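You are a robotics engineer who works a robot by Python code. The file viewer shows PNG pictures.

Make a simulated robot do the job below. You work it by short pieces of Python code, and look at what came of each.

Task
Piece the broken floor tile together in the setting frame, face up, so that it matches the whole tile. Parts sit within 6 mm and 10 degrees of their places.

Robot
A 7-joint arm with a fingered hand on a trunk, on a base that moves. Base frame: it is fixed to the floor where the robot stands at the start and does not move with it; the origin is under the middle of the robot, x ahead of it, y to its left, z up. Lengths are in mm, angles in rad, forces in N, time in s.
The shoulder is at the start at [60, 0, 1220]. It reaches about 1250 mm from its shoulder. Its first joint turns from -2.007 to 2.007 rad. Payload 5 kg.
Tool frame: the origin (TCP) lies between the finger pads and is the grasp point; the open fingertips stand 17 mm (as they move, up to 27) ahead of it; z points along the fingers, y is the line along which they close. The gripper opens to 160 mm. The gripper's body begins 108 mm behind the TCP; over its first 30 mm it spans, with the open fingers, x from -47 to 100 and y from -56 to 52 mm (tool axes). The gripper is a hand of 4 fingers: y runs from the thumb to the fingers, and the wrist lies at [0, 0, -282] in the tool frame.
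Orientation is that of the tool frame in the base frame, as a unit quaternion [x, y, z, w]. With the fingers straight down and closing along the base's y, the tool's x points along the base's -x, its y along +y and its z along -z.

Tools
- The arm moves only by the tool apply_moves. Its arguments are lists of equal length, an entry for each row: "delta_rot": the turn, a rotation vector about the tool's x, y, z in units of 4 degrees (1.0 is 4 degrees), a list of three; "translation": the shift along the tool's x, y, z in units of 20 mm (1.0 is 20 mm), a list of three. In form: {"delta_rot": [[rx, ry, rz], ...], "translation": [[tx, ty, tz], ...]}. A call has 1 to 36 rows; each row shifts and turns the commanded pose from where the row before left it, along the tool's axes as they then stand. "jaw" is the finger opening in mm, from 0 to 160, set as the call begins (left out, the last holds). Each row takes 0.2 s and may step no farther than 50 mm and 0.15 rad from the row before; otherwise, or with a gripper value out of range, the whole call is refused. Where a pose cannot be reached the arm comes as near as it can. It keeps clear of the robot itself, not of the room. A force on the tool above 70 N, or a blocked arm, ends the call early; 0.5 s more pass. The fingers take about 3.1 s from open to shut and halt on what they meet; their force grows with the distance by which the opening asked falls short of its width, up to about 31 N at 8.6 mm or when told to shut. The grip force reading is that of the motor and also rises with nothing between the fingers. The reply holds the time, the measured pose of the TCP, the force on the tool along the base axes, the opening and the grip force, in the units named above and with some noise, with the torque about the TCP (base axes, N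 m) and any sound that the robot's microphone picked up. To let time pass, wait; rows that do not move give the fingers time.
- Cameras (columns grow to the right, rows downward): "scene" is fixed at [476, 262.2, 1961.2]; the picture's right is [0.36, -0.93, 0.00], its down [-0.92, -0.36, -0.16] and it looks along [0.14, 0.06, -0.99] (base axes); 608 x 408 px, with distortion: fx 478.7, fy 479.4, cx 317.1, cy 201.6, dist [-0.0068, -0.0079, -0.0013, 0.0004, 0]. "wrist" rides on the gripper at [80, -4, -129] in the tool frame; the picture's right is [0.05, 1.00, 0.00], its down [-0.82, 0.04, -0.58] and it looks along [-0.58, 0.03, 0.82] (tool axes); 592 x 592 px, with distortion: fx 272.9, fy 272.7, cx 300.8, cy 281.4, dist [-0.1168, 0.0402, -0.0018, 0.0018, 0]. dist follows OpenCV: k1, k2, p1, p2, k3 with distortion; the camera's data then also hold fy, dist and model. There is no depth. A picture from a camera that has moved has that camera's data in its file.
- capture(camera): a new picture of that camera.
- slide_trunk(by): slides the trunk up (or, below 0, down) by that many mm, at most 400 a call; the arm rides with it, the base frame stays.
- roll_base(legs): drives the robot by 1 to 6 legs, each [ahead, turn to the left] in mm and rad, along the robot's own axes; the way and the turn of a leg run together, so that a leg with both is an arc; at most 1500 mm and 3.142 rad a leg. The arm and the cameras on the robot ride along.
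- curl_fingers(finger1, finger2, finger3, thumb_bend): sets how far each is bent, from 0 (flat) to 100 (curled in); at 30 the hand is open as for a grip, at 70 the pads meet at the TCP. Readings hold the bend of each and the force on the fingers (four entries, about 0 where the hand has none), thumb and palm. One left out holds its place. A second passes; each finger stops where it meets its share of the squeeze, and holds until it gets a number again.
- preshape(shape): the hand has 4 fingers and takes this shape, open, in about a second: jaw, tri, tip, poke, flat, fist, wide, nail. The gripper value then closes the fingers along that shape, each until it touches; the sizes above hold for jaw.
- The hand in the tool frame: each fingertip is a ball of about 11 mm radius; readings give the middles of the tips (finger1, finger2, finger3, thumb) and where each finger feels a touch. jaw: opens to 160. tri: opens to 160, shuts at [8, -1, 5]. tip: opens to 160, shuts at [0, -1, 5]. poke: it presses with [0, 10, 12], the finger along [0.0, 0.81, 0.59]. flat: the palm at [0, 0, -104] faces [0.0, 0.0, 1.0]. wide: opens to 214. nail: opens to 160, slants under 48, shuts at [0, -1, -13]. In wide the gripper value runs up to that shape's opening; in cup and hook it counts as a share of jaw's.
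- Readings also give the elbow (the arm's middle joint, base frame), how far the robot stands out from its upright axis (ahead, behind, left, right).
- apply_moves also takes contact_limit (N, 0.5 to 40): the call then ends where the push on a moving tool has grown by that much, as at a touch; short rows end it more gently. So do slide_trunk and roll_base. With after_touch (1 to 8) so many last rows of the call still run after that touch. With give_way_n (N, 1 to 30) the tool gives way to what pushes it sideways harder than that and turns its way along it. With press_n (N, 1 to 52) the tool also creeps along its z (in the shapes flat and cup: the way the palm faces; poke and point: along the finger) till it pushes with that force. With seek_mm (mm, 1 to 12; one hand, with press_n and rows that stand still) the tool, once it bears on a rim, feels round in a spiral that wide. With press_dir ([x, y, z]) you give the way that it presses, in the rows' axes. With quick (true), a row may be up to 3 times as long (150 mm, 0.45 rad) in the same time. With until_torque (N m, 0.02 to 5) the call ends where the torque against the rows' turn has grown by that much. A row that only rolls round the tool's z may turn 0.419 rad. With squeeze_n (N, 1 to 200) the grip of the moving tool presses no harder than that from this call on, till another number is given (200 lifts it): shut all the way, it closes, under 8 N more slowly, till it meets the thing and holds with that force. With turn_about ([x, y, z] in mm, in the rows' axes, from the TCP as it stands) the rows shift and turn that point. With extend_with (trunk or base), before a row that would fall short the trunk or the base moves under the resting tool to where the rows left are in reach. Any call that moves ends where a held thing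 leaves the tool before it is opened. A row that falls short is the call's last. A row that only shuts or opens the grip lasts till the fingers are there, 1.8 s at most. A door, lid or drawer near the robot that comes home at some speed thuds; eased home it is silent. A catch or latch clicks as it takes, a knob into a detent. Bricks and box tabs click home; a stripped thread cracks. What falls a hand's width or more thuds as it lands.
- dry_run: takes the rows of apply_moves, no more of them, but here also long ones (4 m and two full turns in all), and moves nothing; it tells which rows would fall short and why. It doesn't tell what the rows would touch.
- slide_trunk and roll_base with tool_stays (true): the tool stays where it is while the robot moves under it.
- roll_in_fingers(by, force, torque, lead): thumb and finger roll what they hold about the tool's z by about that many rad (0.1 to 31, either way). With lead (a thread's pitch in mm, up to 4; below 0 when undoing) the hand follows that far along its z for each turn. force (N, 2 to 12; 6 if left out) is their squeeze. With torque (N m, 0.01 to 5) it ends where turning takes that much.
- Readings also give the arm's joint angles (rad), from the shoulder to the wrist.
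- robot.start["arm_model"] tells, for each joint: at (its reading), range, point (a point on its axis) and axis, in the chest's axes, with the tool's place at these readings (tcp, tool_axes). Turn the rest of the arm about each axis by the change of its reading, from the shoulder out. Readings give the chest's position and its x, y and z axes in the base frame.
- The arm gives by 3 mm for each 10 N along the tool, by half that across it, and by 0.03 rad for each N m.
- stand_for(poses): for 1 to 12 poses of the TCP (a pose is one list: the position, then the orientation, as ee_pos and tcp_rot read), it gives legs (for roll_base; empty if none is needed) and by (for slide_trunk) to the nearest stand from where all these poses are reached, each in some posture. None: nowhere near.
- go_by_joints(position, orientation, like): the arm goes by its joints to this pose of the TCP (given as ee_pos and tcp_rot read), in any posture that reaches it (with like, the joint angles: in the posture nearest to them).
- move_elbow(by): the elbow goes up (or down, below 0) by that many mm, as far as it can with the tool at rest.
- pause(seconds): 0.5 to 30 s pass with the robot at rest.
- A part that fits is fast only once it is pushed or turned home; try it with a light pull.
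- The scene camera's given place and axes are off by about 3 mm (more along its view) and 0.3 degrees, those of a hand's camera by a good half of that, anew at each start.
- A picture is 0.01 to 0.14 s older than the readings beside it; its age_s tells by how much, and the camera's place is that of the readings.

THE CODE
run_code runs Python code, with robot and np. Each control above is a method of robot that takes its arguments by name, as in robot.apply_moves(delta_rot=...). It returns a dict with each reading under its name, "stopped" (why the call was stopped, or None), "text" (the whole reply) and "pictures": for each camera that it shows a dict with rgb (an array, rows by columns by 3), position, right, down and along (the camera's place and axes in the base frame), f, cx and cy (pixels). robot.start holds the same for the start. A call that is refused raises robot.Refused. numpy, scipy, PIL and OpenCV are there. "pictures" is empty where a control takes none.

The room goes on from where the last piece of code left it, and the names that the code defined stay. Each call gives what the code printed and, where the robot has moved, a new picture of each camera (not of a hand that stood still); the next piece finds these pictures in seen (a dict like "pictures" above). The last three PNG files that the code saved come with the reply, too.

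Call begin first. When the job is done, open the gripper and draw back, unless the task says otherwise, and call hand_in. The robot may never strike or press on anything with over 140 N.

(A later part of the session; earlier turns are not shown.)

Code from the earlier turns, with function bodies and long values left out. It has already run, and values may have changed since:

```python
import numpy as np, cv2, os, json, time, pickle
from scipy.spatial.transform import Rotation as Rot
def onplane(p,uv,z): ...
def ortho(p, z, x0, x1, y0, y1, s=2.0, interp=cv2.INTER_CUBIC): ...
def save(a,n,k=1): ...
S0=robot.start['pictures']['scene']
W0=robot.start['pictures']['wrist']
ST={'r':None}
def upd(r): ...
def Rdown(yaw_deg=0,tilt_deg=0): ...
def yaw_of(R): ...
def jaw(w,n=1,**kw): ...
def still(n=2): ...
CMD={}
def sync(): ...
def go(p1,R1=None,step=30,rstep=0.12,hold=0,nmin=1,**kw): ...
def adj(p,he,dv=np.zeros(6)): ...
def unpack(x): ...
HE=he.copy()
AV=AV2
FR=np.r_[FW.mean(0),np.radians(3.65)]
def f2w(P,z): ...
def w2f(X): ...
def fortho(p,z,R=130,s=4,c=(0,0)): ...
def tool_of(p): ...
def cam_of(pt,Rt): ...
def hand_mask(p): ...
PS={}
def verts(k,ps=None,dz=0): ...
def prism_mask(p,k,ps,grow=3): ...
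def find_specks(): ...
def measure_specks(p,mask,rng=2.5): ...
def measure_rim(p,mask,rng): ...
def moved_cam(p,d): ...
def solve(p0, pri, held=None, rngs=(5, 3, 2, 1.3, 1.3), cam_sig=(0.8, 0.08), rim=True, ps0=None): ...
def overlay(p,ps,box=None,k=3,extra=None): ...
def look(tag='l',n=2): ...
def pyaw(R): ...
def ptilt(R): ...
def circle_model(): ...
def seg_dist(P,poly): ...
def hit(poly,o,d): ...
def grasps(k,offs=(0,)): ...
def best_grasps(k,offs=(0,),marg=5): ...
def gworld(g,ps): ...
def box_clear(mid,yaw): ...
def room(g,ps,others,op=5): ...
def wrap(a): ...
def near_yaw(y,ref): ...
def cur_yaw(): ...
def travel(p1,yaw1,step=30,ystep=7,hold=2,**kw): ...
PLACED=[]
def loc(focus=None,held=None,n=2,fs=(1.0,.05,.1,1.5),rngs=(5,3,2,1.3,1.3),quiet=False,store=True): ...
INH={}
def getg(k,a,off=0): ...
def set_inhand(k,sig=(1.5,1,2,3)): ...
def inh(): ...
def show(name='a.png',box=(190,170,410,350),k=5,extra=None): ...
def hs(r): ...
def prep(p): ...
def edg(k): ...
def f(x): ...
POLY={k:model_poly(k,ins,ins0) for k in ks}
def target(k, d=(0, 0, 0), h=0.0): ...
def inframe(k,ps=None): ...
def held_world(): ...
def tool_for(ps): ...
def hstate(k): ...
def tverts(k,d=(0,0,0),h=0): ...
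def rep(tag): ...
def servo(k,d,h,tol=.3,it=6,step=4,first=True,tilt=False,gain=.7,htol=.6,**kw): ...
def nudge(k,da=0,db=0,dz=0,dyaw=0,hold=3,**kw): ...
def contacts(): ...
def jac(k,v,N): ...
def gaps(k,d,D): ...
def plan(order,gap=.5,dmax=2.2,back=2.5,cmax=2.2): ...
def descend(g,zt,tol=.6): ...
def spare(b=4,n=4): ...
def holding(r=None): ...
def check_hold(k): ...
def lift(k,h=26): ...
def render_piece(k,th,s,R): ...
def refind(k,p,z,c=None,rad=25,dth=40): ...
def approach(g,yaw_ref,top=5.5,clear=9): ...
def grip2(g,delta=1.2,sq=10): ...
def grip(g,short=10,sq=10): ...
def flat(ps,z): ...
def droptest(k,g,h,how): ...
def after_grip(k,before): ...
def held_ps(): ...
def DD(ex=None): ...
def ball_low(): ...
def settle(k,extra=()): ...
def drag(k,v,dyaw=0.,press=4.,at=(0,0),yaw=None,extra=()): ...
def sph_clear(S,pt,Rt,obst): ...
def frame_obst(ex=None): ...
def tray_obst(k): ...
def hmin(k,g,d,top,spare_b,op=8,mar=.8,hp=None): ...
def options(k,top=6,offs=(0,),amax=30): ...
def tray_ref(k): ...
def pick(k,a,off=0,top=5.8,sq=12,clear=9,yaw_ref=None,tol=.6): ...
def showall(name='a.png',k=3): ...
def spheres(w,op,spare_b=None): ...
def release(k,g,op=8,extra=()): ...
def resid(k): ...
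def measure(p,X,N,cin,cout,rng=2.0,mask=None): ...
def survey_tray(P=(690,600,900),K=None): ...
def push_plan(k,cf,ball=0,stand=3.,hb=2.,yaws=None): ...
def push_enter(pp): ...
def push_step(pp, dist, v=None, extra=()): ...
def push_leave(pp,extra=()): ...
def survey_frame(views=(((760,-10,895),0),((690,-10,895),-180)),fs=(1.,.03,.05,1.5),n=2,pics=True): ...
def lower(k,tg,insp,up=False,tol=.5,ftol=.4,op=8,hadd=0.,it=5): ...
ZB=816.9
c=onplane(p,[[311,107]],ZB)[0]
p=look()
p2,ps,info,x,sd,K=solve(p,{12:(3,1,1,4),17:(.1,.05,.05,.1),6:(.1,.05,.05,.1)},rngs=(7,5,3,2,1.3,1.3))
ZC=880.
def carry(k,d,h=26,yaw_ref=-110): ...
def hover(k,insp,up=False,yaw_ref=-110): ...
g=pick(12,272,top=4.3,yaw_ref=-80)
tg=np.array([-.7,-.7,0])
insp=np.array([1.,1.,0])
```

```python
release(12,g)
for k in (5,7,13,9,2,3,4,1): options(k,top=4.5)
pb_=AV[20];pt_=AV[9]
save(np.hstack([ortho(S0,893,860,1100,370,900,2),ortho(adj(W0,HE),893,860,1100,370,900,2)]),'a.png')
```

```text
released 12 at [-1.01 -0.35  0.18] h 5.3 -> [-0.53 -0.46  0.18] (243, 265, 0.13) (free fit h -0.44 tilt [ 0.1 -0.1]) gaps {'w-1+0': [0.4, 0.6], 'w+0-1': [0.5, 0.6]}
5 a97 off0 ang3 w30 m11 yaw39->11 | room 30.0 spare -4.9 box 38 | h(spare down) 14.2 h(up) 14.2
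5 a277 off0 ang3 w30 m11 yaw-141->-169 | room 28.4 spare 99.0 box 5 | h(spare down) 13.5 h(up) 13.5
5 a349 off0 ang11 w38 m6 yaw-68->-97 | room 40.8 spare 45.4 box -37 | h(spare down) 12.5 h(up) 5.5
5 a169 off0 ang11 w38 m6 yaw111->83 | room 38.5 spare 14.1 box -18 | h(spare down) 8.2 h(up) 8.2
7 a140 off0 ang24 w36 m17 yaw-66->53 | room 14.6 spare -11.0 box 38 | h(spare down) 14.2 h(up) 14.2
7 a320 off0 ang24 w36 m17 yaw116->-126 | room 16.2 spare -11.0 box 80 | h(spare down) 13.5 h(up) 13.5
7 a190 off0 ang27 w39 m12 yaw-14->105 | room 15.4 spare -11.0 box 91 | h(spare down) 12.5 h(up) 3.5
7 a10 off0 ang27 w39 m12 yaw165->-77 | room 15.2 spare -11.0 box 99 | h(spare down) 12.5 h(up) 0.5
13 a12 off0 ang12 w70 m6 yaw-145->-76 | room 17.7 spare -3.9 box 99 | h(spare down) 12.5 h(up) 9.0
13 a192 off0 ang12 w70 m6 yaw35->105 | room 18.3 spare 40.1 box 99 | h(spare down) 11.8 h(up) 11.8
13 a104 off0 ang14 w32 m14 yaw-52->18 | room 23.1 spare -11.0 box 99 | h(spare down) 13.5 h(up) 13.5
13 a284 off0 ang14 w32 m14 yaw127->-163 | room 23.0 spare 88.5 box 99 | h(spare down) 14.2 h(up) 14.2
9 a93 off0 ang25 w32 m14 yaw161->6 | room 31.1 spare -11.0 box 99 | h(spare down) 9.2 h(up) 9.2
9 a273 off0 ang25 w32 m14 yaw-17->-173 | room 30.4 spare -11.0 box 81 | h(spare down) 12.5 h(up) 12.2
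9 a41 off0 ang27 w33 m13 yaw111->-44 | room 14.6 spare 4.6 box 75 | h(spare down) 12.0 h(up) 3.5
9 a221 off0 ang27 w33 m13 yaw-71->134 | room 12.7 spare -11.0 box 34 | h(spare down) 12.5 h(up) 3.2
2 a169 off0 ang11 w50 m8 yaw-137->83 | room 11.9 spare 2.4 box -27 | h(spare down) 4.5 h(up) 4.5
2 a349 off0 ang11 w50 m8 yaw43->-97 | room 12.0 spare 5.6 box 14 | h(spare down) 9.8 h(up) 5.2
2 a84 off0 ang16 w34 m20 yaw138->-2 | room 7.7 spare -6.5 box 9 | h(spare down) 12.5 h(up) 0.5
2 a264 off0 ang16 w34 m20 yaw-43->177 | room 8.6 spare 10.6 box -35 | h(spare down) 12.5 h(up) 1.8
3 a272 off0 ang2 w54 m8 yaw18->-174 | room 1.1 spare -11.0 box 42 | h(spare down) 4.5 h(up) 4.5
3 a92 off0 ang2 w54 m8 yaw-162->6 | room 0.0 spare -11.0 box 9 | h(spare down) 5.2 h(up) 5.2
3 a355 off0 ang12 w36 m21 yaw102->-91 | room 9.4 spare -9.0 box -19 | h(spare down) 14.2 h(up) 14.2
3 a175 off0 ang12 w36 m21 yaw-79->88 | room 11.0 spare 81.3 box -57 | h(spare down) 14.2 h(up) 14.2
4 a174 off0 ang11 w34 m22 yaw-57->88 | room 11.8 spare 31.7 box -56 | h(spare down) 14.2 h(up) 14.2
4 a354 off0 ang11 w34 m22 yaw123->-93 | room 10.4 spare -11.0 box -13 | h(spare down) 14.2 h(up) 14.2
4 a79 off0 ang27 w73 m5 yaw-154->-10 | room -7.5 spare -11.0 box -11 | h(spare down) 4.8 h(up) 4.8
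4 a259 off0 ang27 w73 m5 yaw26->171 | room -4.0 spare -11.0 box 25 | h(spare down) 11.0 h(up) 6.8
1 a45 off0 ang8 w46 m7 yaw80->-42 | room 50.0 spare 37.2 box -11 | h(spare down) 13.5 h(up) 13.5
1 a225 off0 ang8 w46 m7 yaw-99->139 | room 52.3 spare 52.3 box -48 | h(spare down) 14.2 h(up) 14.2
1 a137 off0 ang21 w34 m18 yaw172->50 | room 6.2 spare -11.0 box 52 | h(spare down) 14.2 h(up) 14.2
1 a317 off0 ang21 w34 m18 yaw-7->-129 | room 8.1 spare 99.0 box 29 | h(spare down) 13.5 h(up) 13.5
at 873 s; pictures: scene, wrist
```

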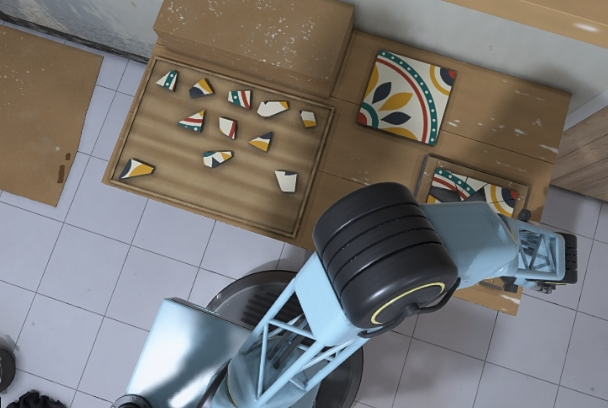

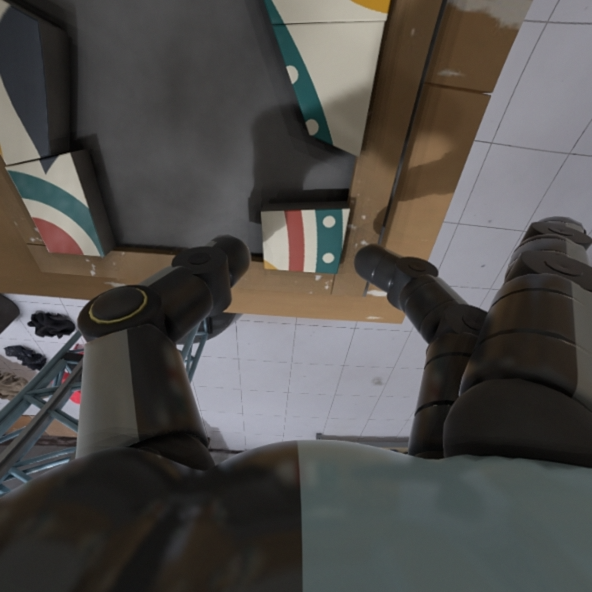

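```python
ORDER=[13,9,5,2,7,3,4,1,15,16,8]
PL=plan(ORDER)
for k,v in PL.items(): print(k,v[0].round(1),v[1].round(1),round(v[2],2))
def descend(g,zt,tol=.6):
    k=g['k'];mid,yw,*_=gworld(g,PS[k]);R=Rdown(yw)
    r=go([mid[0],mid[1],zt],R,step=3,hold=3,contact_limit=3)
    if r['stopped']: raise RuntimeError(r['text'])
    loc(k,n=1,quiet=True)
    for i in range(7):
        mid,yw,*_=gworld(g,PS[k]);e=np.r_[mid[:2],zt]-CMD['p'];et=CMD['R'].inv().apply(e)
        if abs(et[0])<tol and abs(et[1])<1.3 and abs(e[2])<.4: break
        go(CMD['p']+e*.6,hold=3);loc(k,n=1,quiet=True)
    mid,yw,*_=gworld(g,PS[k]);print('  at grip: err(tool)',CMD['R'].inv().apply(CMD['p']-np.r_[mid[:2],zt]).round(2),'it',i,ST['r']['force'])
g=pick(13,284,top=5.3)
insp=np.array([1.2,.5,0]);print(gaps(13,insp,DD()))
hover(13,insp);lower(13,np.array([1.,1.2,0]),insp,it=4);showall()
```

```text
13 [-0.8  1.7 -0. ] [ 1.2  0.2 -0. ] 2.2
9 [-0.8  1.7 -0. ] [-0.5  1.  -0. ] 2.2
5 [-0.9 -1.  -0. ] [ 1.2  0.5 -0. ] 2.2
2 [-0.4  0.2 -0. ] [ 1.1  0.1 -0. ] 2.13
7 [ 0.6 -1.4 -0. ] [-0.1  0.2 -0. ] 2.2
3 [ 0.1 -0.3 -0. ] [ 0.2  1.2 -0. ] 2.2
4 [ 0.9 -0.4 -0. ] [-0.1 -0.8 -0. ] 1.86
1 [ 0.6 -0.2 -0. ] [ 0.2 -0.4 -0. ] 1.71
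15 [-0.5 -1.2 -0. ] [ 0.4  0.5 -0. ] 2.1
16 [-0.1 -0.1 -0. ] [ 0.3 -1.2 -0. ] 1.71
8 [-0. -0. -0.] [ 0.2 -0.3 -0. ] 1.75
  loc tool [650.77 602.28 848.9 ] err [-0.39 -0.84  1.9 ] [ 0.1  -0.35  0.26] sd [0.16 0.13 0.19] {13: (176, 213, 0.13)}
  at grip: err(tool) [ 0.14 -0.58  0.19] it 1 [0.1, 0.2, 0.1]
  grip open 26.9 gf 11.8 bend [23.0, 64.0, 23.0, 63.0] ff [0.0, 9.3, 0.0, 0.1, 9.1, 0.0] tips [[30.8, 99.4, 3.0], [-0.4, 22.6, 5.8], [-29.9, 98.9, 3.6], [-0.4, -26.1, 4.0]]
  on tray: bias 1.31 shift [ 0.81  0.66 -0.  ] turn -0.36 tilt [1.25 0.98] inhand [-3.84 -1.35  5.67] (163, 213, 0.09)
  lifted: z 850.1 tilt [1.97 0.75] inhand [-3.89 -1.37  5.82] -> [-4.01 -1.38  6.01] F [0.0, -0.63, -0.5] (154, 213, 0.1) [0.0, 9.5, 0.1, 0.0, 9.0, 0.1] [23.0, 64.0, 23.0, 63.0]
{17: [1.9, 2.1], 'w-1+0': [2.2, 2.2]}
   held 13: d [ 1.09 -2.33 -0.03] h 33.03 tilt [0.34 0.83] inhand [-4.29 -0.79  6.55] [0.066, 0.492, -0.609, 2.162, 0.478, 0.62, 0.272]
   held 13: d [ 0.56  1.3  -0.03] h 26.46 tilt [0.07 0.83] inhand [-4.18 -0.8   6.35] F [0.15, 0.12, -0.93] 
   held 13: d [ 1.25 -0.56  0.24] h 20.62 tilt [ 0.27 -0.14] inhand [-4.34 -0.78  6.64] F [0.15, -0.17, -0.42] 
   held 13: d [1.7  0.95 0.2 ] h 19.31 tilt [-0.21 -0.66] inhand [-3.91 -0.79  5.84] F [-0.26, -0.15, -0.83] 
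   held 13: d [ 1.61  1.01 -0.3 ] h 17.75 tilt [-0.06 -0.52] inhand [-4.02 -0.79  6.04] F [-0.02, -0.25, -0.56] 
   held 13: d [0.76 0.55 0.22] h 18.29 tilt [-0.17 -0.52] inhand [-3.95 -0.79  5.92] F [0.06, -0.09, -0.83] 
  lowering to h 12.5 12.5 gaps {17: [1.7, 2.2], 'w-1+0': [1.7, 1.8]}
   held 13: d [ 1.91 -0.18 -0.21] h 12.60 tilt [ 0.09 -0.42] inhand [-4.09 -0.78  6.16] F [-0.09, 0.24, -0.98] 
   held 13: d [1.63 1.13 0.28] h 12.79 tilt [ 0.1 -0.5] inhand [-4.06 -0.79  6.12] F [-0.1, -0.15, -0.44] 
   held 13: d [ 0.39  0.79 -0.24] h 11.71 tilt [ 0.43 -0.06] inhand [-4.42 -0.78  6.76] F [-0.08, -0.01, -0.62] 
   held 13: d [ 0.72  0.81 -0.25] h 12.82 tilt [ 0.29 -0.21] inhand [-4.22 -0.79  6.4 ] F [0.14, 0.01, -0.61] 
  ready: gaps {17: [1.7, 1.7], 'w-1+0': [1.8, 1.7]} low [17.7, 17.1, 19.1, 19.1]
at 915 s; pictures: scene, wrist, a.png
```

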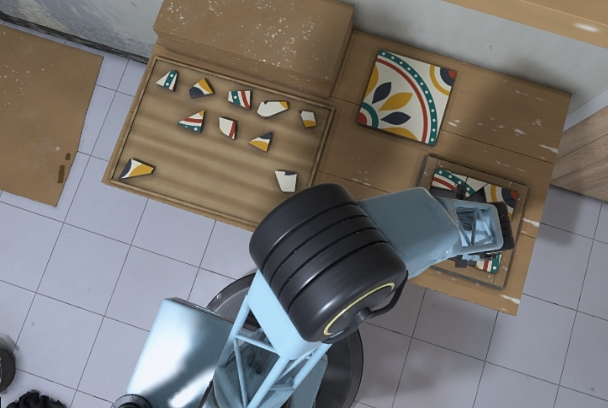

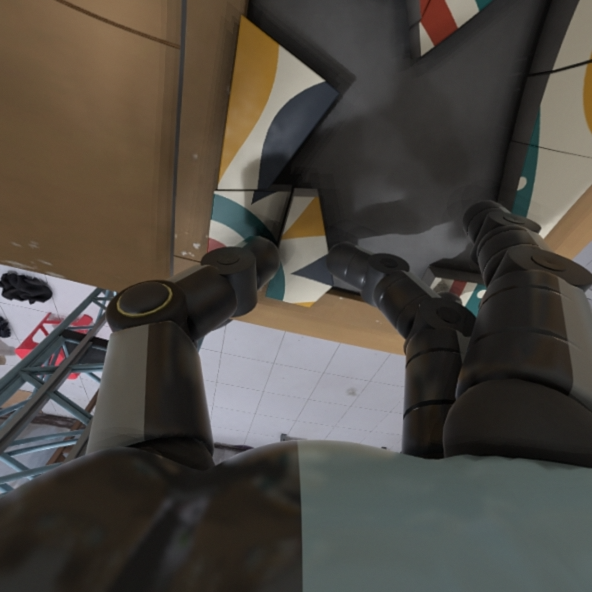

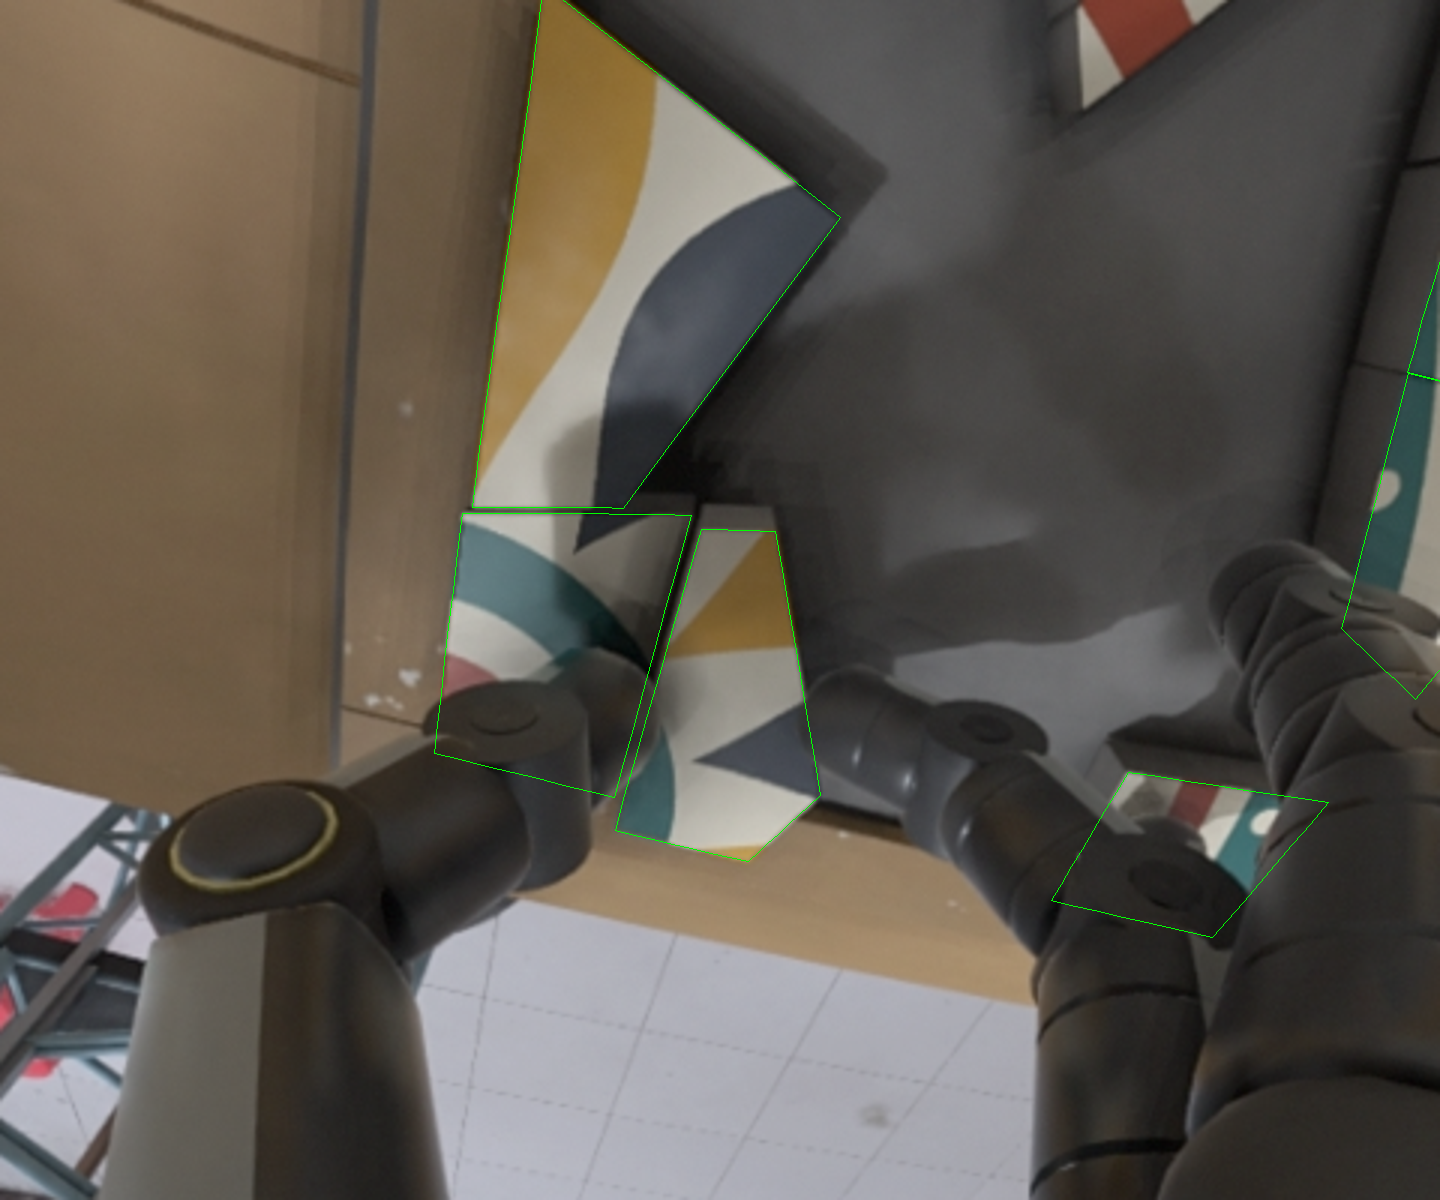

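```python
release(13,g,extra=[17]);showall(k=2)
```

```text
released 13 at [ 0.72  0.81 -0.25] h 12.8 -> [ 0.47 -1.59 -0.16] (204, 213, 0.09) (free fit h -0.23 tilt [ 0.5 -0.1]) gaps {17: [4.0, 3.9], 'w-1+0': [1.5, 1.4]}
at 919 s; pictures: scene, wrist, a.png
```

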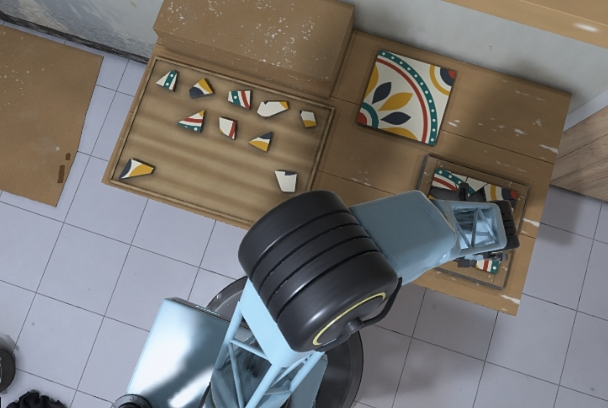

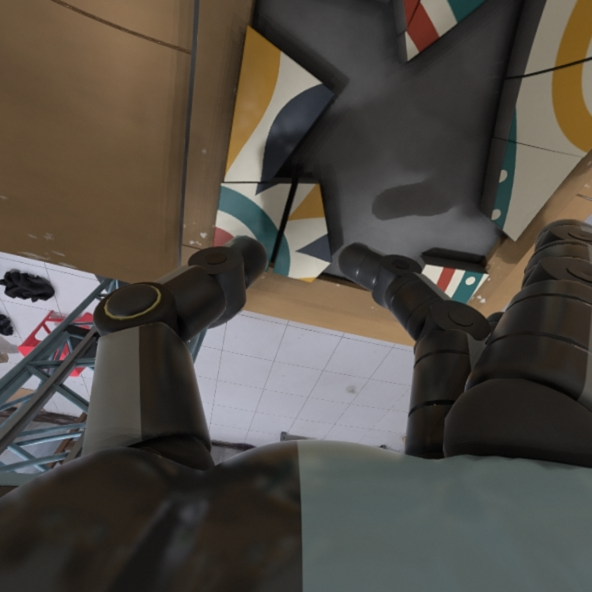

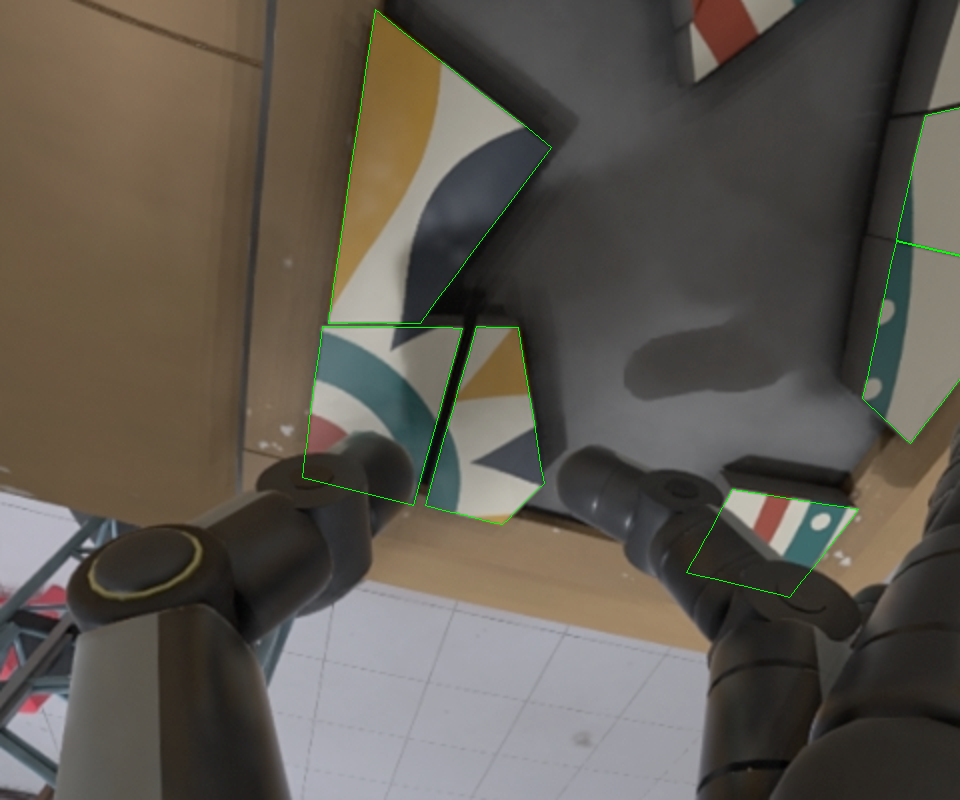

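```python
pp=push_plan(13,(-62,27),stand=3.5);print(pp)
push_enter(pp)
for dist in (2.,3.,3.8,4.5):
    push_step(pp,dist,extra=[17])
    if inframe(13)[1]>1.7: break
push_leave(pp);settle(13,[17,6]);showall(k=2)
```

```text
{'k': 13, 'c': array([-61.7722906 ,  26.56976615]), 'n': array([ 0.46778909, -0.88384012]), 'cl': np.float64(3.1893184416020244), 'yaw': np.float64(-255.0), 'pt': array([682.24795018,   5.04516076, 843.9       ]), 'own': np.float64(3.500000000000025), 'stand': 3.5, 'ball': 0}
  entered [ 1.4  1.7 -0.8] [-0.4, 0.3, -1.1] 
  push 2.0: F [ 0.1 -0.5] {13: ([-0.49, 0.53, -0.53], (99, 213, 0.08)), 17: ([-0.53, 1.06, -0.16], (192, 260, 0.08))} 
  push 3.0: F [ 0.4 -1. ] {13: ([-0.65, 2.2, 0.1], (101, 213, 0.1)), 17: ([-0.48, 1.13, -0.06], (180, 260, 0.08))} 
   now 13: [-0.65  2.2   0.1 ] (25, 213, 0.04) {17: [0.2, 0.3], 'w-1+0': [0.3, 0.4]}
   now 17: [-0.48  1.03  0.02] (128, 260, 0.07) {6: [0.8, 1.0], 13: [0.2, 0.3], 'w+0+1': [-0.0, -0.0], 'w-1+0': [0.5, 0.5]}
   now 6: [-0.55 -0.31  0.35] (22, 261, 0.05) {'w+0+1': [1.1, 1.6], 17: [0.8, 1.0]}
at 933 s; pictures: scene, wrist, a.png
```

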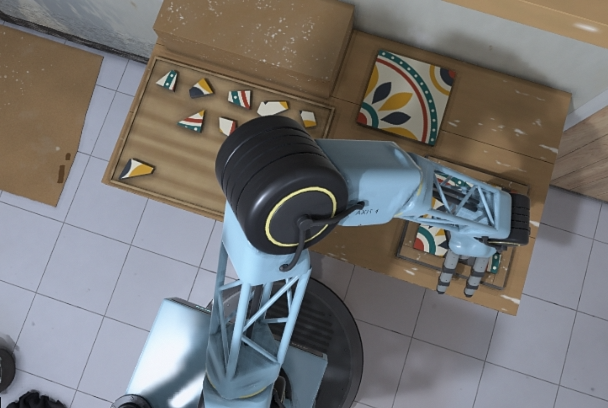

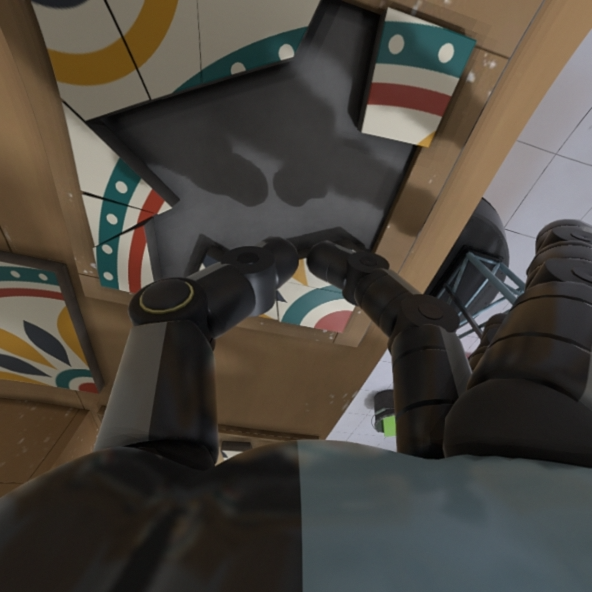

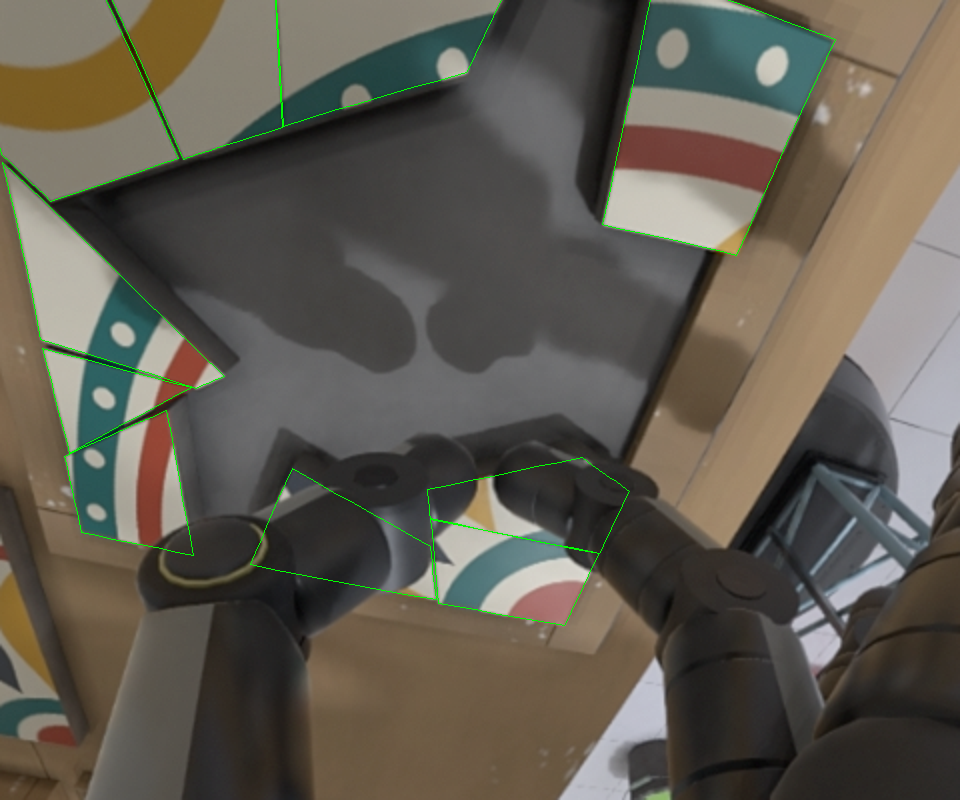

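```python
import inspect
import types
fs_=[n for n,v in globals().items() if isinstance(v,types.FunctionType)]
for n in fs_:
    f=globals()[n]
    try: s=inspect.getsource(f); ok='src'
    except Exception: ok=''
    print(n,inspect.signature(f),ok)
PL=plan(ORDER)
for k in PL: print(k,[np.round(x,2) for x in PL[k]])
for k in [9,5,2,7]:
    print('---',k);options(k,top=4)
```

```text
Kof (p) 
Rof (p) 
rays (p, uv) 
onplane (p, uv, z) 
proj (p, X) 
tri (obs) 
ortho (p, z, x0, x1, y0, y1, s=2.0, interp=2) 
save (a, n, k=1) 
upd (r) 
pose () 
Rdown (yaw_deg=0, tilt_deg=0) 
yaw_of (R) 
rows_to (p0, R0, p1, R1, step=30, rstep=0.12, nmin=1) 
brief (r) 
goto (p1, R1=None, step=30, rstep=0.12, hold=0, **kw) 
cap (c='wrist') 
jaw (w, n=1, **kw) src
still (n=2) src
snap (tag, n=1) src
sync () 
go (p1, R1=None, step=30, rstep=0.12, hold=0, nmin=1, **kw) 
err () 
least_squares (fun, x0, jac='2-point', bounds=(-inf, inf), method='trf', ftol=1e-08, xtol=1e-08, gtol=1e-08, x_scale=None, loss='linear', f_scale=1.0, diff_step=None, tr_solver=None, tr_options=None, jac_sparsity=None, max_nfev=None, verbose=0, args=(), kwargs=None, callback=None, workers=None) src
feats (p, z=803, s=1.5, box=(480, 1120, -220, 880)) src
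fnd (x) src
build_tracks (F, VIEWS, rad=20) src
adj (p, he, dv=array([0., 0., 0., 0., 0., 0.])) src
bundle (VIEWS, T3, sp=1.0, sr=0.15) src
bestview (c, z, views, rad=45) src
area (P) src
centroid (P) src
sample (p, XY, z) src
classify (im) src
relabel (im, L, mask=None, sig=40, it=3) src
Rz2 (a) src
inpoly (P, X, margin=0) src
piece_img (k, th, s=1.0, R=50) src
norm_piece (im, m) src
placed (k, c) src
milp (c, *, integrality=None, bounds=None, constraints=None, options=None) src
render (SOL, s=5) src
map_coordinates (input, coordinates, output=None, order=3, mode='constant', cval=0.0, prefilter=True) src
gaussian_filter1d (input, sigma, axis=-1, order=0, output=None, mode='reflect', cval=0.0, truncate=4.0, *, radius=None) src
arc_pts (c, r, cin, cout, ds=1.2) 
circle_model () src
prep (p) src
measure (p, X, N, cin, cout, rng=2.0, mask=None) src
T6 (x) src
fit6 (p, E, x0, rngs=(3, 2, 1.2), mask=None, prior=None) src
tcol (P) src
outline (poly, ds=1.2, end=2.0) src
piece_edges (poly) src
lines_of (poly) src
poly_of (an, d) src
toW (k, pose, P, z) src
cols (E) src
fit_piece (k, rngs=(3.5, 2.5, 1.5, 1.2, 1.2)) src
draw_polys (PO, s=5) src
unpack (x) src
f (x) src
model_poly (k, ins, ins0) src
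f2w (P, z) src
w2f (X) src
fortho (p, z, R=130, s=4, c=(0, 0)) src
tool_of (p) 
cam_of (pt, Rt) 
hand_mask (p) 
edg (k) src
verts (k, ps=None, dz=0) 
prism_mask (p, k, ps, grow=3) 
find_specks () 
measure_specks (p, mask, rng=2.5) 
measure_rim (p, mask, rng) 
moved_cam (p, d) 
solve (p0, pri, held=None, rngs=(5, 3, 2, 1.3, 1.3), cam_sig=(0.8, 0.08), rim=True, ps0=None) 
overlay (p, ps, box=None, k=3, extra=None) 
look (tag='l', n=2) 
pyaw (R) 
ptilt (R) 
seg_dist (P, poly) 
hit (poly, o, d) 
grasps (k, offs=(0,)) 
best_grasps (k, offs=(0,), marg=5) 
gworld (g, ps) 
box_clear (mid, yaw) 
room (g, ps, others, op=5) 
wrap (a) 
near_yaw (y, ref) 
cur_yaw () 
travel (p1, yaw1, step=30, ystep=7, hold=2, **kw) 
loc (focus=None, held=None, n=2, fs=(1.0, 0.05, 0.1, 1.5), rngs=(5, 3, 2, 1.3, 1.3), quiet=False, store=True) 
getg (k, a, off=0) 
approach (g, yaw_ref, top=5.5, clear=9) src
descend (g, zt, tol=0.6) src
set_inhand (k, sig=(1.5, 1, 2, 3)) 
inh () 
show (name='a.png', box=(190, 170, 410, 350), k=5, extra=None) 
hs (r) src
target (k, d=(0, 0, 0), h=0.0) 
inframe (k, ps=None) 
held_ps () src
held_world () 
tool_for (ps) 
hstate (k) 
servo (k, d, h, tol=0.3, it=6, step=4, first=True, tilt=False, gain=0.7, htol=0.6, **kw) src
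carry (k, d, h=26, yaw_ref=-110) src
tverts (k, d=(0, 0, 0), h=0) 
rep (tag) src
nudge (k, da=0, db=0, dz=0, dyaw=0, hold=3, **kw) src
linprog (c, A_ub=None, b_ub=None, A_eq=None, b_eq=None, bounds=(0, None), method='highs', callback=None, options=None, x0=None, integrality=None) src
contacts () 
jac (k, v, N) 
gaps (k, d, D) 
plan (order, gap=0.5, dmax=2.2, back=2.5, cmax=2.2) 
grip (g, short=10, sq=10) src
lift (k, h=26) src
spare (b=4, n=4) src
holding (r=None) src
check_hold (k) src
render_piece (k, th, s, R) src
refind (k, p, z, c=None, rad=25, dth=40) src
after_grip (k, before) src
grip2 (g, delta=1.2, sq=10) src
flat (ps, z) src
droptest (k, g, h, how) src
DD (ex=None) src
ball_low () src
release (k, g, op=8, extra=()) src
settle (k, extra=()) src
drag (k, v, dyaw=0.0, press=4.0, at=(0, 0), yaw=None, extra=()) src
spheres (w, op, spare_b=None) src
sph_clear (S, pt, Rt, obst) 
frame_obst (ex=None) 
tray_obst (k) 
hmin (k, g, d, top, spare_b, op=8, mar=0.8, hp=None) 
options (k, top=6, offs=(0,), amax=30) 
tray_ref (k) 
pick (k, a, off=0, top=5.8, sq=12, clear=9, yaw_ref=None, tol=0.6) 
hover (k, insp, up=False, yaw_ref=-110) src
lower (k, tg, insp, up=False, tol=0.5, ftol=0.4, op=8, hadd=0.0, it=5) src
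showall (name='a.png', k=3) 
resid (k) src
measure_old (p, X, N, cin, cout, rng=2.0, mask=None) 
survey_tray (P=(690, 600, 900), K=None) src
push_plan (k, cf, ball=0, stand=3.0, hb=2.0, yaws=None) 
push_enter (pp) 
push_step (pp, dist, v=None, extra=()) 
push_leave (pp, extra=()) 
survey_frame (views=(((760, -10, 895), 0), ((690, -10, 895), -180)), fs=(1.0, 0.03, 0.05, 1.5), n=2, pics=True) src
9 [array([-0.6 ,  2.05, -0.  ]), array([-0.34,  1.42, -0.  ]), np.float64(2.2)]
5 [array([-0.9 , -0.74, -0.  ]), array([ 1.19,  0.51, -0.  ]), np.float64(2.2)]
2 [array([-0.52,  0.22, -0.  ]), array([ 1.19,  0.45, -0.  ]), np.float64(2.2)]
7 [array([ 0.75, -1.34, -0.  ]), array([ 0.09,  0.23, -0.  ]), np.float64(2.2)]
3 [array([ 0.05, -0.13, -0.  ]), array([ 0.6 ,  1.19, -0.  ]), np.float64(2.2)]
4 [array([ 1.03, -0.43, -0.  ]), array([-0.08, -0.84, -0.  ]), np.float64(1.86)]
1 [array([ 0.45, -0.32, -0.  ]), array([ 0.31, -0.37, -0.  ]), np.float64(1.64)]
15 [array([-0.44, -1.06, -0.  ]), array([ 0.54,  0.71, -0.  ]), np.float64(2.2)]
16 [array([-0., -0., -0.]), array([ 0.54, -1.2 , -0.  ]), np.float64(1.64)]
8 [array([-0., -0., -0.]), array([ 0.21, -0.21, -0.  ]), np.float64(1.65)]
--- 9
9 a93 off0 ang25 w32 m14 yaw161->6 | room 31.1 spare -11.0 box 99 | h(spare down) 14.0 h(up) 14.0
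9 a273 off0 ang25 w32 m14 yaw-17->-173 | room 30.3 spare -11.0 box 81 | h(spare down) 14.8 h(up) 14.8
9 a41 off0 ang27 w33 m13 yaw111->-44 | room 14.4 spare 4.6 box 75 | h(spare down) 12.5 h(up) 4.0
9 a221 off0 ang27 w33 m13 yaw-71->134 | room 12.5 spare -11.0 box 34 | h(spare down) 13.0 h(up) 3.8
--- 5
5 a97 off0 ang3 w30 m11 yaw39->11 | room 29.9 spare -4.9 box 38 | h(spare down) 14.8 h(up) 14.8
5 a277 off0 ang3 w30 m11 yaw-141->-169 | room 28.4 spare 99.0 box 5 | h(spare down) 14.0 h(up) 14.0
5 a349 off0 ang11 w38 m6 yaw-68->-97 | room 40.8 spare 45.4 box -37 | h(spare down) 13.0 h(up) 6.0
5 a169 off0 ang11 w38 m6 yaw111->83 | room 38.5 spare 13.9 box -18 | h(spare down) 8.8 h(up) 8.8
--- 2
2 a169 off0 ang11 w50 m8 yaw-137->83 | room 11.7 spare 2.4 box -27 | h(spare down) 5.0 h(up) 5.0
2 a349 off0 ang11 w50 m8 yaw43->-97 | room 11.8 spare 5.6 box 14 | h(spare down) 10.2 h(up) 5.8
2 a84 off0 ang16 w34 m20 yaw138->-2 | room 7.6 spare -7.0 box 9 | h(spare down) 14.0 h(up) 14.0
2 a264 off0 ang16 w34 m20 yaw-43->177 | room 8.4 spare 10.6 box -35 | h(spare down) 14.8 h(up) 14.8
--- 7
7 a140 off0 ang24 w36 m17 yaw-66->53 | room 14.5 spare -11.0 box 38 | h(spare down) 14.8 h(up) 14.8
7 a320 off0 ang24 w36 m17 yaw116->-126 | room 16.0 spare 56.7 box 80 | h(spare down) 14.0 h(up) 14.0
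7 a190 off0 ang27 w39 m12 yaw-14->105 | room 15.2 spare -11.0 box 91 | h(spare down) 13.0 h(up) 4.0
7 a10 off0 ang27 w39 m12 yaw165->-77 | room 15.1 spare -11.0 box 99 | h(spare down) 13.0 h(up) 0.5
at 933 s; pictures: none, as the robot has not moved
```

```python
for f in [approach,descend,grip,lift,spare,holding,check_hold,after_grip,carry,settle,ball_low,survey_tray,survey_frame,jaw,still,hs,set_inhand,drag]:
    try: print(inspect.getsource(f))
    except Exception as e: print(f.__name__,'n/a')
from PIL import Image, ImageDraw
def layout(name='lay.png'):
    s=4;W=900;im=Image.new('RGB',(W*2,W),'white');d=ImageDraw.Draw(im)
    def P1(X): return [(W/2-(x[1]-FR[1])*s,W/2-(x[0]-FR[0])*s) for x in X]
    for k in POLY:
        if k in PLACED: V=verts(k);d.polygon(P1(V),fill=(200,200,255),outline='black')
        else: V=tverts(k);d.polygon(P1(V),outline='red')
        d.text(P1([V.mean(0)])[0],str(k),fill='black')
    s2=1.8
    def P2(X): return [(W+W/2-(x[1]-610)*s2,W/2-(x[0]-710)*s2) for x in X]
    for k in ORDER:
        V=verts(k);d.polygon(P2(V),fill=(255,220,200),outline='black');d.text(P2([V.mean(0)])[0],str(k),fill='black')
    d.line(P2([(909,400),(880,858)]),fill='black',width=3)
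    im.save(name)
layout()
```

```text
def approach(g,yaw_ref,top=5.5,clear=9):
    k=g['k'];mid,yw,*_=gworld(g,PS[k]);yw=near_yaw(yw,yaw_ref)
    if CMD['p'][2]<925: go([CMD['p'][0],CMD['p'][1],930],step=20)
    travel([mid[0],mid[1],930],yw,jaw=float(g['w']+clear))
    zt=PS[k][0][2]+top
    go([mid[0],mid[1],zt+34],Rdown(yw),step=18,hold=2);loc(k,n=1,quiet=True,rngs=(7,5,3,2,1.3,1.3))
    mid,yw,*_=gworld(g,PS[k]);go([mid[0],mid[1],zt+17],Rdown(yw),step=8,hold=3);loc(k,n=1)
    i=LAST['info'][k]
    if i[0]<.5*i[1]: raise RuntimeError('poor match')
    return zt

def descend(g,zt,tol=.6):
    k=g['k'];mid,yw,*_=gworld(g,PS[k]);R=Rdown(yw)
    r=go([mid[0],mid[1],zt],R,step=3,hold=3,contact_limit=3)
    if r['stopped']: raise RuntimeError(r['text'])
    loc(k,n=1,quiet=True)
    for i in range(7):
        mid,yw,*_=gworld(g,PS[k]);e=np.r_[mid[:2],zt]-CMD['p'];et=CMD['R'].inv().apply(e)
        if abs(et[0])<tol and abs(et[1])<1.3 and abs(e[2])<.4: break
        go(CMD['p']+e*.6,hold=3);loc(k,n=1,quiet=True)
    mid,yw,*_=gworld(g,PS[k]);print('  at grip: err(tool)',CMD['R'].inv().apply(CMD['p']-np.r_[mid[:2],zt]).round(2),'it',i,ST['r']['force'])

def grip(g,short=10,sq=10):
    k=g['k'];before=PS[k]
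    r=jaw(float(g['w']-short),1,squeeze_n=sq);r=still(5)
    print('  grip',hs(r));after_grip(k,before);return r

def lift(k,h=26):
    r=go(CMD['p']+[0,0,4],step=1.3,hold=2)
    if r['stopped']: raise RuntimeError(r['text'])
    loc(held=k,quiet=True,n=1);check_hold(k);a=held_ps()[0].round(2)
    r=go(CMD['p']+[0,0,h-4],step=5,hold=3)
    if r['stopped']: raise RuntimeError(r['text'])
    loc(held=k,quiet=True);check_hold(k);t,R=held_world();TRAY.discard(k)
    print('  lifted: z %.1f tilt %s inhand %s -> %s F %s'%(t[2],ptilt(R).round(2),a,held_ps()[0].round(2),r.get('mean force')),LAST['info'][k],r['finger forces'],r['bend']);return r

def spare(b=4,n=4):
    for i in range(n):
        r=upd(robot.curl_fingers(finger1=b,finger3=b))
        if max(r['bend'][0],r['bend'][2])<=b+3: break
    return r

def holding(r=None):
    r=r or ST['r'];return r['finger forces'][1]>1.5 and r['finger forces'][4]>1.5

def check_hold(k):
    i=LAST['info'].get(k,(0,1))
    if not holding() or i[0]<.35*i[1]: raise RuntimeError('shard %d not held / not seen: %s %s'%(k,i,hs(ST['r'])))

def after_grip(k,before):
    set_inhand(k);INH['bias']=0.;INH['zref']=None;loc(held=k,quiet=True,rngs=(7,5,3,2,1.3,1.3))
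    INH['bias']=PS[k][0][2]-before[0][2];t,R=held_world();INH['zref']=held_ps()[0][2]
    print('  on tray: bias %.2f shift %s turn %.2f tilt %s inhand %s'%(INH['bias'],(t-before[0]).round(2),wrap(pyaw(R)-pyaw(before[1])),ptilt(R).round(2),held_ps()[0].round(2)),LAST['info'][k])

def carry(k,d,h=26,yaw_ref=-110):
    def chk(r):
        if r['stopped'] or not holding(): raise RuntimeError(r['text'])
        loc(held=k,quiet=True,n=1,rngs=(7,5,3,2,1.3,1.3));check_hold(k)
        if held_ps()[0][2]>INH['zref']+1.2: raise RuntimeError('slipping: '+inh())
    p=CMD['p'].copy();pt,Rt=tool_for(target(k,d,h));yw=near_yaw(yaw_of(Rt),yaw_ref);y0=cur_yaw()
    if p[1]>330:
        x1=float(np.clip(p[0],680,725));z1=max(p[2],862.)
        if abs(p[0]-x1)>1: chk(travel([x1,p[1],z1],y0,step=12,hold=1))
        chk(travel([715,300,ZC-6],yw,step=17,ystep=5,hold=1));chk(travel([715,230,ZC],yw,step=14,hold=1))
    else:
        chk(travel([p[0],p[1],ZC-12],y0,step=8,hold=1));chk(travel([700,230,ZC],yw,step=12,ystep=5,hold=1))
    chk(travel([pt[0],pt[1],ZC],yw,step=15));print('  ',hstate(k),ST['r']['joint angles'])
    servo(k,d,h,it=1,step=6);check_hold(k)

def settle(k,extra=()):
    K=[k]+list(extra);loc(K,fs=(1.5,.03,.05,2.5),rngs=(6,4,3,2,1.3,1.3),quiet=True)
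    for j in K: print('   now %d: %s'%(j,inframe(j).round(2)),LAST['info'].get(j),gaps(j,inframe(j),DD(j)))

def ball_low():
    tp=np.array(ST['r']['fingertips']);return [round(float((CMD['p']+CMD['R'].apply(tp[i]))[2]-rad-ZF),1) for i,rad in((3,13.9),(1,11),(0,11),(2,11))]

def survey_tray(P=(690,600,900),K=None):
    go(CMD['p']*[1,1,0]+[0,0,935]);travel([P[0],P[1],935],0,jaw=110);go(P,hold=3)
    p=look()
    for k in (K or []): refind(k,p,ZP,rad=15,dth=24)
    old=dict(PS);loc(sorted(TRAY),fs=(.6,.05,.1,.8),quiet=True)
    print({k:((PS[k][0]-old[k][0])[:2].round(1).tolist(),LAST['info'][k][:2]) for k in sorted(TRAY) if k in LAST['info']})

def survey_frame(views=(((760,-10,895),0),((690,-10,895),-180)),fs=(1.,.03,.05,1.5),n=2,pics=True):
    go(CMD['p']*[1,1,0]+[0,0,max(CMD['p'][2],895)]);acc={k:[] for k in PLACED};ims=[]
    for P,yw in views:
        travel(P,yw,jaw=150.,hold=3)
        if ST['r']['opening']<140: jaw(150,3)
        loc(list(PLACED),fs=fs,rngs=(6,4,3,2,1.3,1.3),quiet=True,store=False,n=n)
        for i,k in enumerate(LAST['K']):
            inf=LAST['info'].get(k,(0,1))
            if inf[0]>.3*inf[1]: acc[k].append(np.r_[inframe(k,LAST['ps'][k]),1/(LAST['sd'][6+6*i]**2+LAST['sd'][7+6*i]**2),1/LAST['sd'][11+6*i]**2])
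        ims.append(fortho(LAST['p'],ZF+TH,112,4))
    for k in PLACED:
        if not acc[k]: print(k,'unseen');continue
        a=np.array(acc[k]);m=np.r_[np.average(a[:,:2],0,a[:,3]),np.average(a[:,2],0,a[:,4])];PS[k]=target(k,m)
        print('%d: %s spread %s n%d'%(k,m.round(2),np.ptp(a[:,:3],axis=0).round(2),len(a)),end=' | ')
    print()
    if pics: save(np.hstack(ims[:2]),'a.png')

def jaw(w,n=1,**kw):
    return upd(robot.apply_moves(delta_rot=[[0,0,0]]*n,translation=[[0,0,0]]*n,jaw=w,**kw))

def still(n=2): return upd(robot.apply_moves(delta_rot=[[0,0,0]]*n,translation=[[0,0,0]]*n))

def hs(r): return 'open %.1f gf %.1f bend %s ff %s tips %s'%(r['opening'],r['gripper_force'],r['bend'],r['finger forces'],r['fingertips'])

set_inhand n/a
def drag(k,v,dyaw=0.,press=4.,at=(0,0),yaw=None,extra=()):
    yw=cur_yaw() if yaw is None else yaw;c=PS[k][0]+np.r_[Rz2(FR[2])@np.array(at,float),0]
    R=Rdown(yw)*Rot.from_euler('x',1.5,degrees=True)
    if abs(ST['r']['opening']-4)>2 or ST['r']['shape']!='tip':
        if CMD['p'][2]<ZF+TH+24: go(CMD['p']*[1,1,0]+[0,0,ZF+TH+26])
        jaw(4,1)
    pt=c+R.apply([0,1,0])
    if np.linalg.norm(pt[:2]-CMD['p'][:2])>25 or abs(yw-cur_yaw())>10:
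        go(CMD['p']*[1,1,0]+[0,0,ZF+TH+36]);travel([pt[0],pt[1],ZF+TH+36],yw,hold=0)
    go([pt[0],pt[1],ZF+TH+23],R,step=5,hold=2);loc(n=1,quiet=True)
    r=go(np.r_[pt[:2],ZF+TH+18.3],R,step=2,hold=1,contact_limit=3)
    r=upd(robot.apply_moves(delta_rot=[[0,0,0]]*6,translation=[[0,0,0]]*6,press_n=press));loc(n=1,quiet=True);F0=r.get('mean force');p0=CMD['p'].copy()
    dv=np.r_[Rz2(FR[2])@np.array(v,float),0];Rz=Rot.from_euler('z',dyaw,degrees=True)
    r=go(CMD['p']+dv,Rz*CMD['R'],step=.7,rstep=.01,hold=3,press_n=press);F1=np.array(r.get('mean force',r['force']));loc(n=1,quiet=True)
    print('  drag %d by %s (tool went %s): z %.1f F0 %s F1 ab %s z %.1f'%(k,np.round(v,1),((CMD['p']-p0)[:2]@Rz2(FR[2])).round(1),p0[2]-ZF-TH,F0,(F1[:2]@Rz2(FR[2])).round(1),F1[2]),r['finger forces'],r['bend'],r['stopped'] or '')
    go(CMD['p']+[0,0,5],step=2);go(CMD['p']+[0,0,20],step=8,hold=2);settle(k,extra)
at 933 s; pictures: lay.png
```

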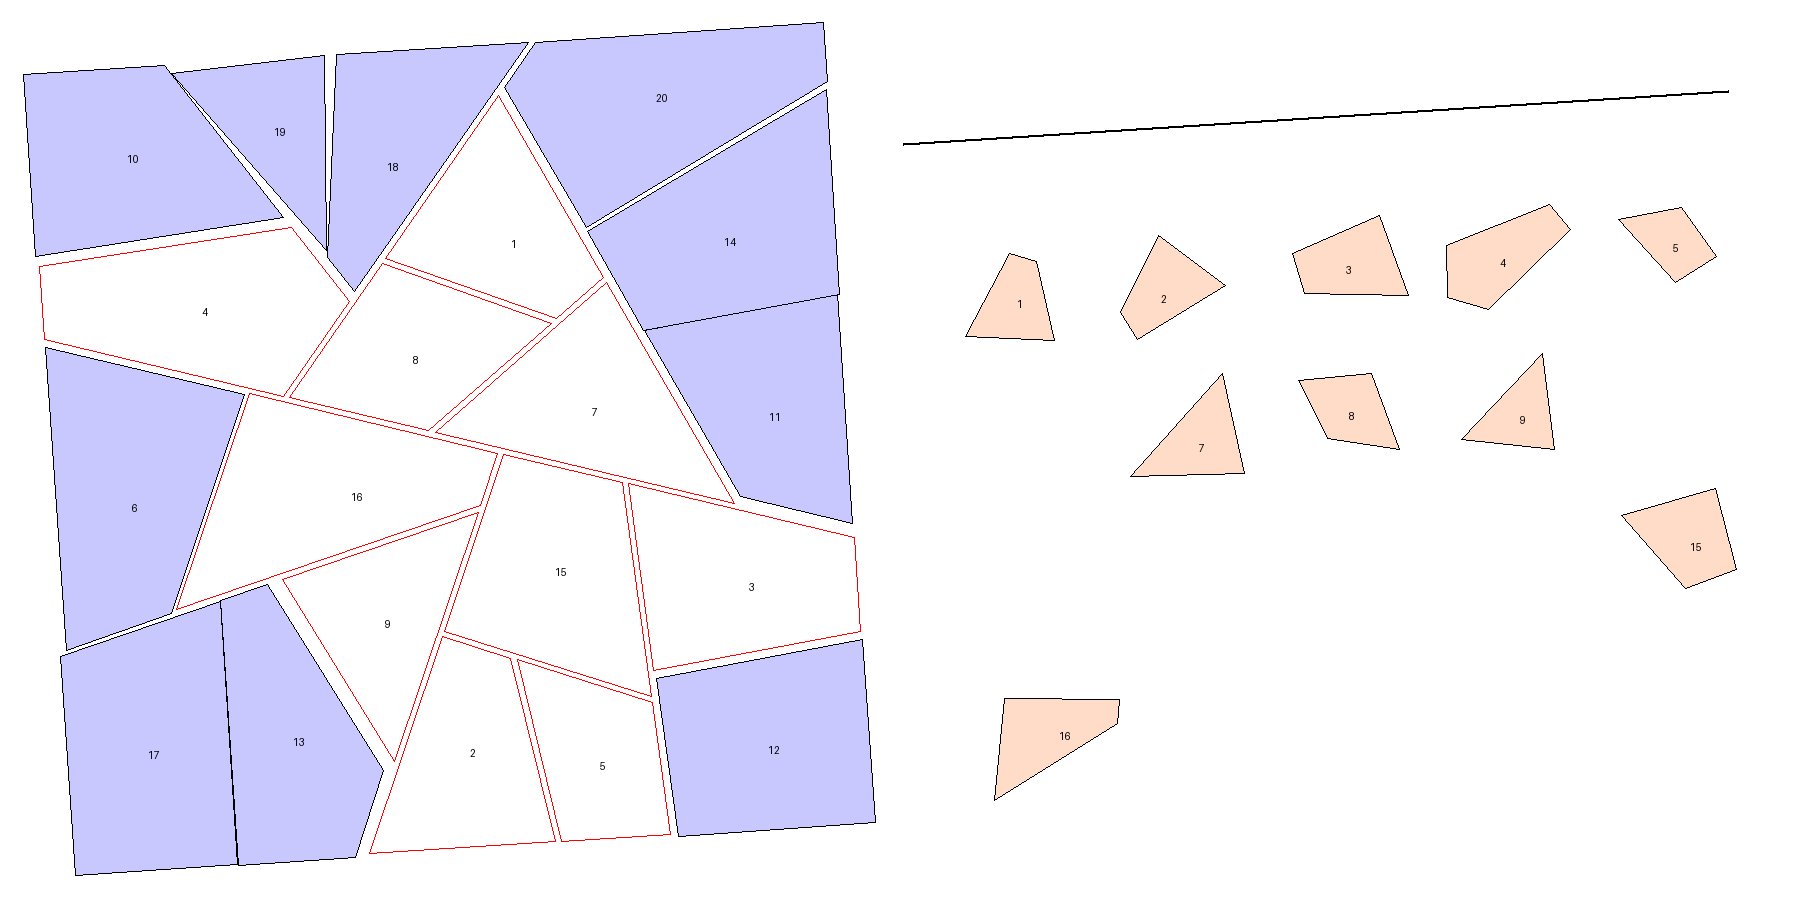

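```python
k=9;g=pick(9,41,top=3.6,sq=12)
show()
print(ball_low(),hs(ST['r']))
```

```text
loc tool [726.3  519.8  845.72] err [0.25 0.07 0.42] [ 0.21  0.12 -0.02] sd [0.21 0.15 0.12] {9: (141, 172, 0.08)}
  at grip: err(tool) [ 0.55 -0.01 -0.16] it 0 [-0.8, 0.2, -0.1]
  grip open 27.6 gf 12.6 bend [27.0, 63.0, 27.0, 63.0] ff [0.0, 9.1, 0.0, 0.0, 9.0, 0.0] tips [[30.1, 94.9, 4.7], [0.1, 24.5, 6.4], [-30.1, 95.6, 3.8], [-0.1, -25.5, 4.3]]
  on tray: bias 0.58 shift [-0.56 -0.38 -0.  ] turn 0.17 tilt [-1.39 -0.42] inhand [ 4.88 -1.33  3.7 ] (118, 172, 0.11)
  lifted: z 849.8 tilt [-2.4  -1.41] inhand [ 4.9  -1.31  3.72] -> [ 4.58 -1.32  4.49] F [-0.18, -0.02, 0.12] (117, 172, 0.12) [0.1, 9.1, 0.0, 0.1, 8.9, 0.1] [27.0, 63.0, 28.0, 63.0]
[12.0, 12.9, 14.8, 15.4] open 27.6 gf 12.4 bend [27.0, 63.0, 28.0, 63.0] ff [0.1, 9.1, 0.0, 0.1, 8.9, 0.1] tips [[30.1, 94.9, 4.7], [0.1, 24.5, 6.4], [-30.7, 93.8, 3.8], [-0.1, -25.5, 4.3]]
at 950 s; pictures: scene, wrist, a.png
```

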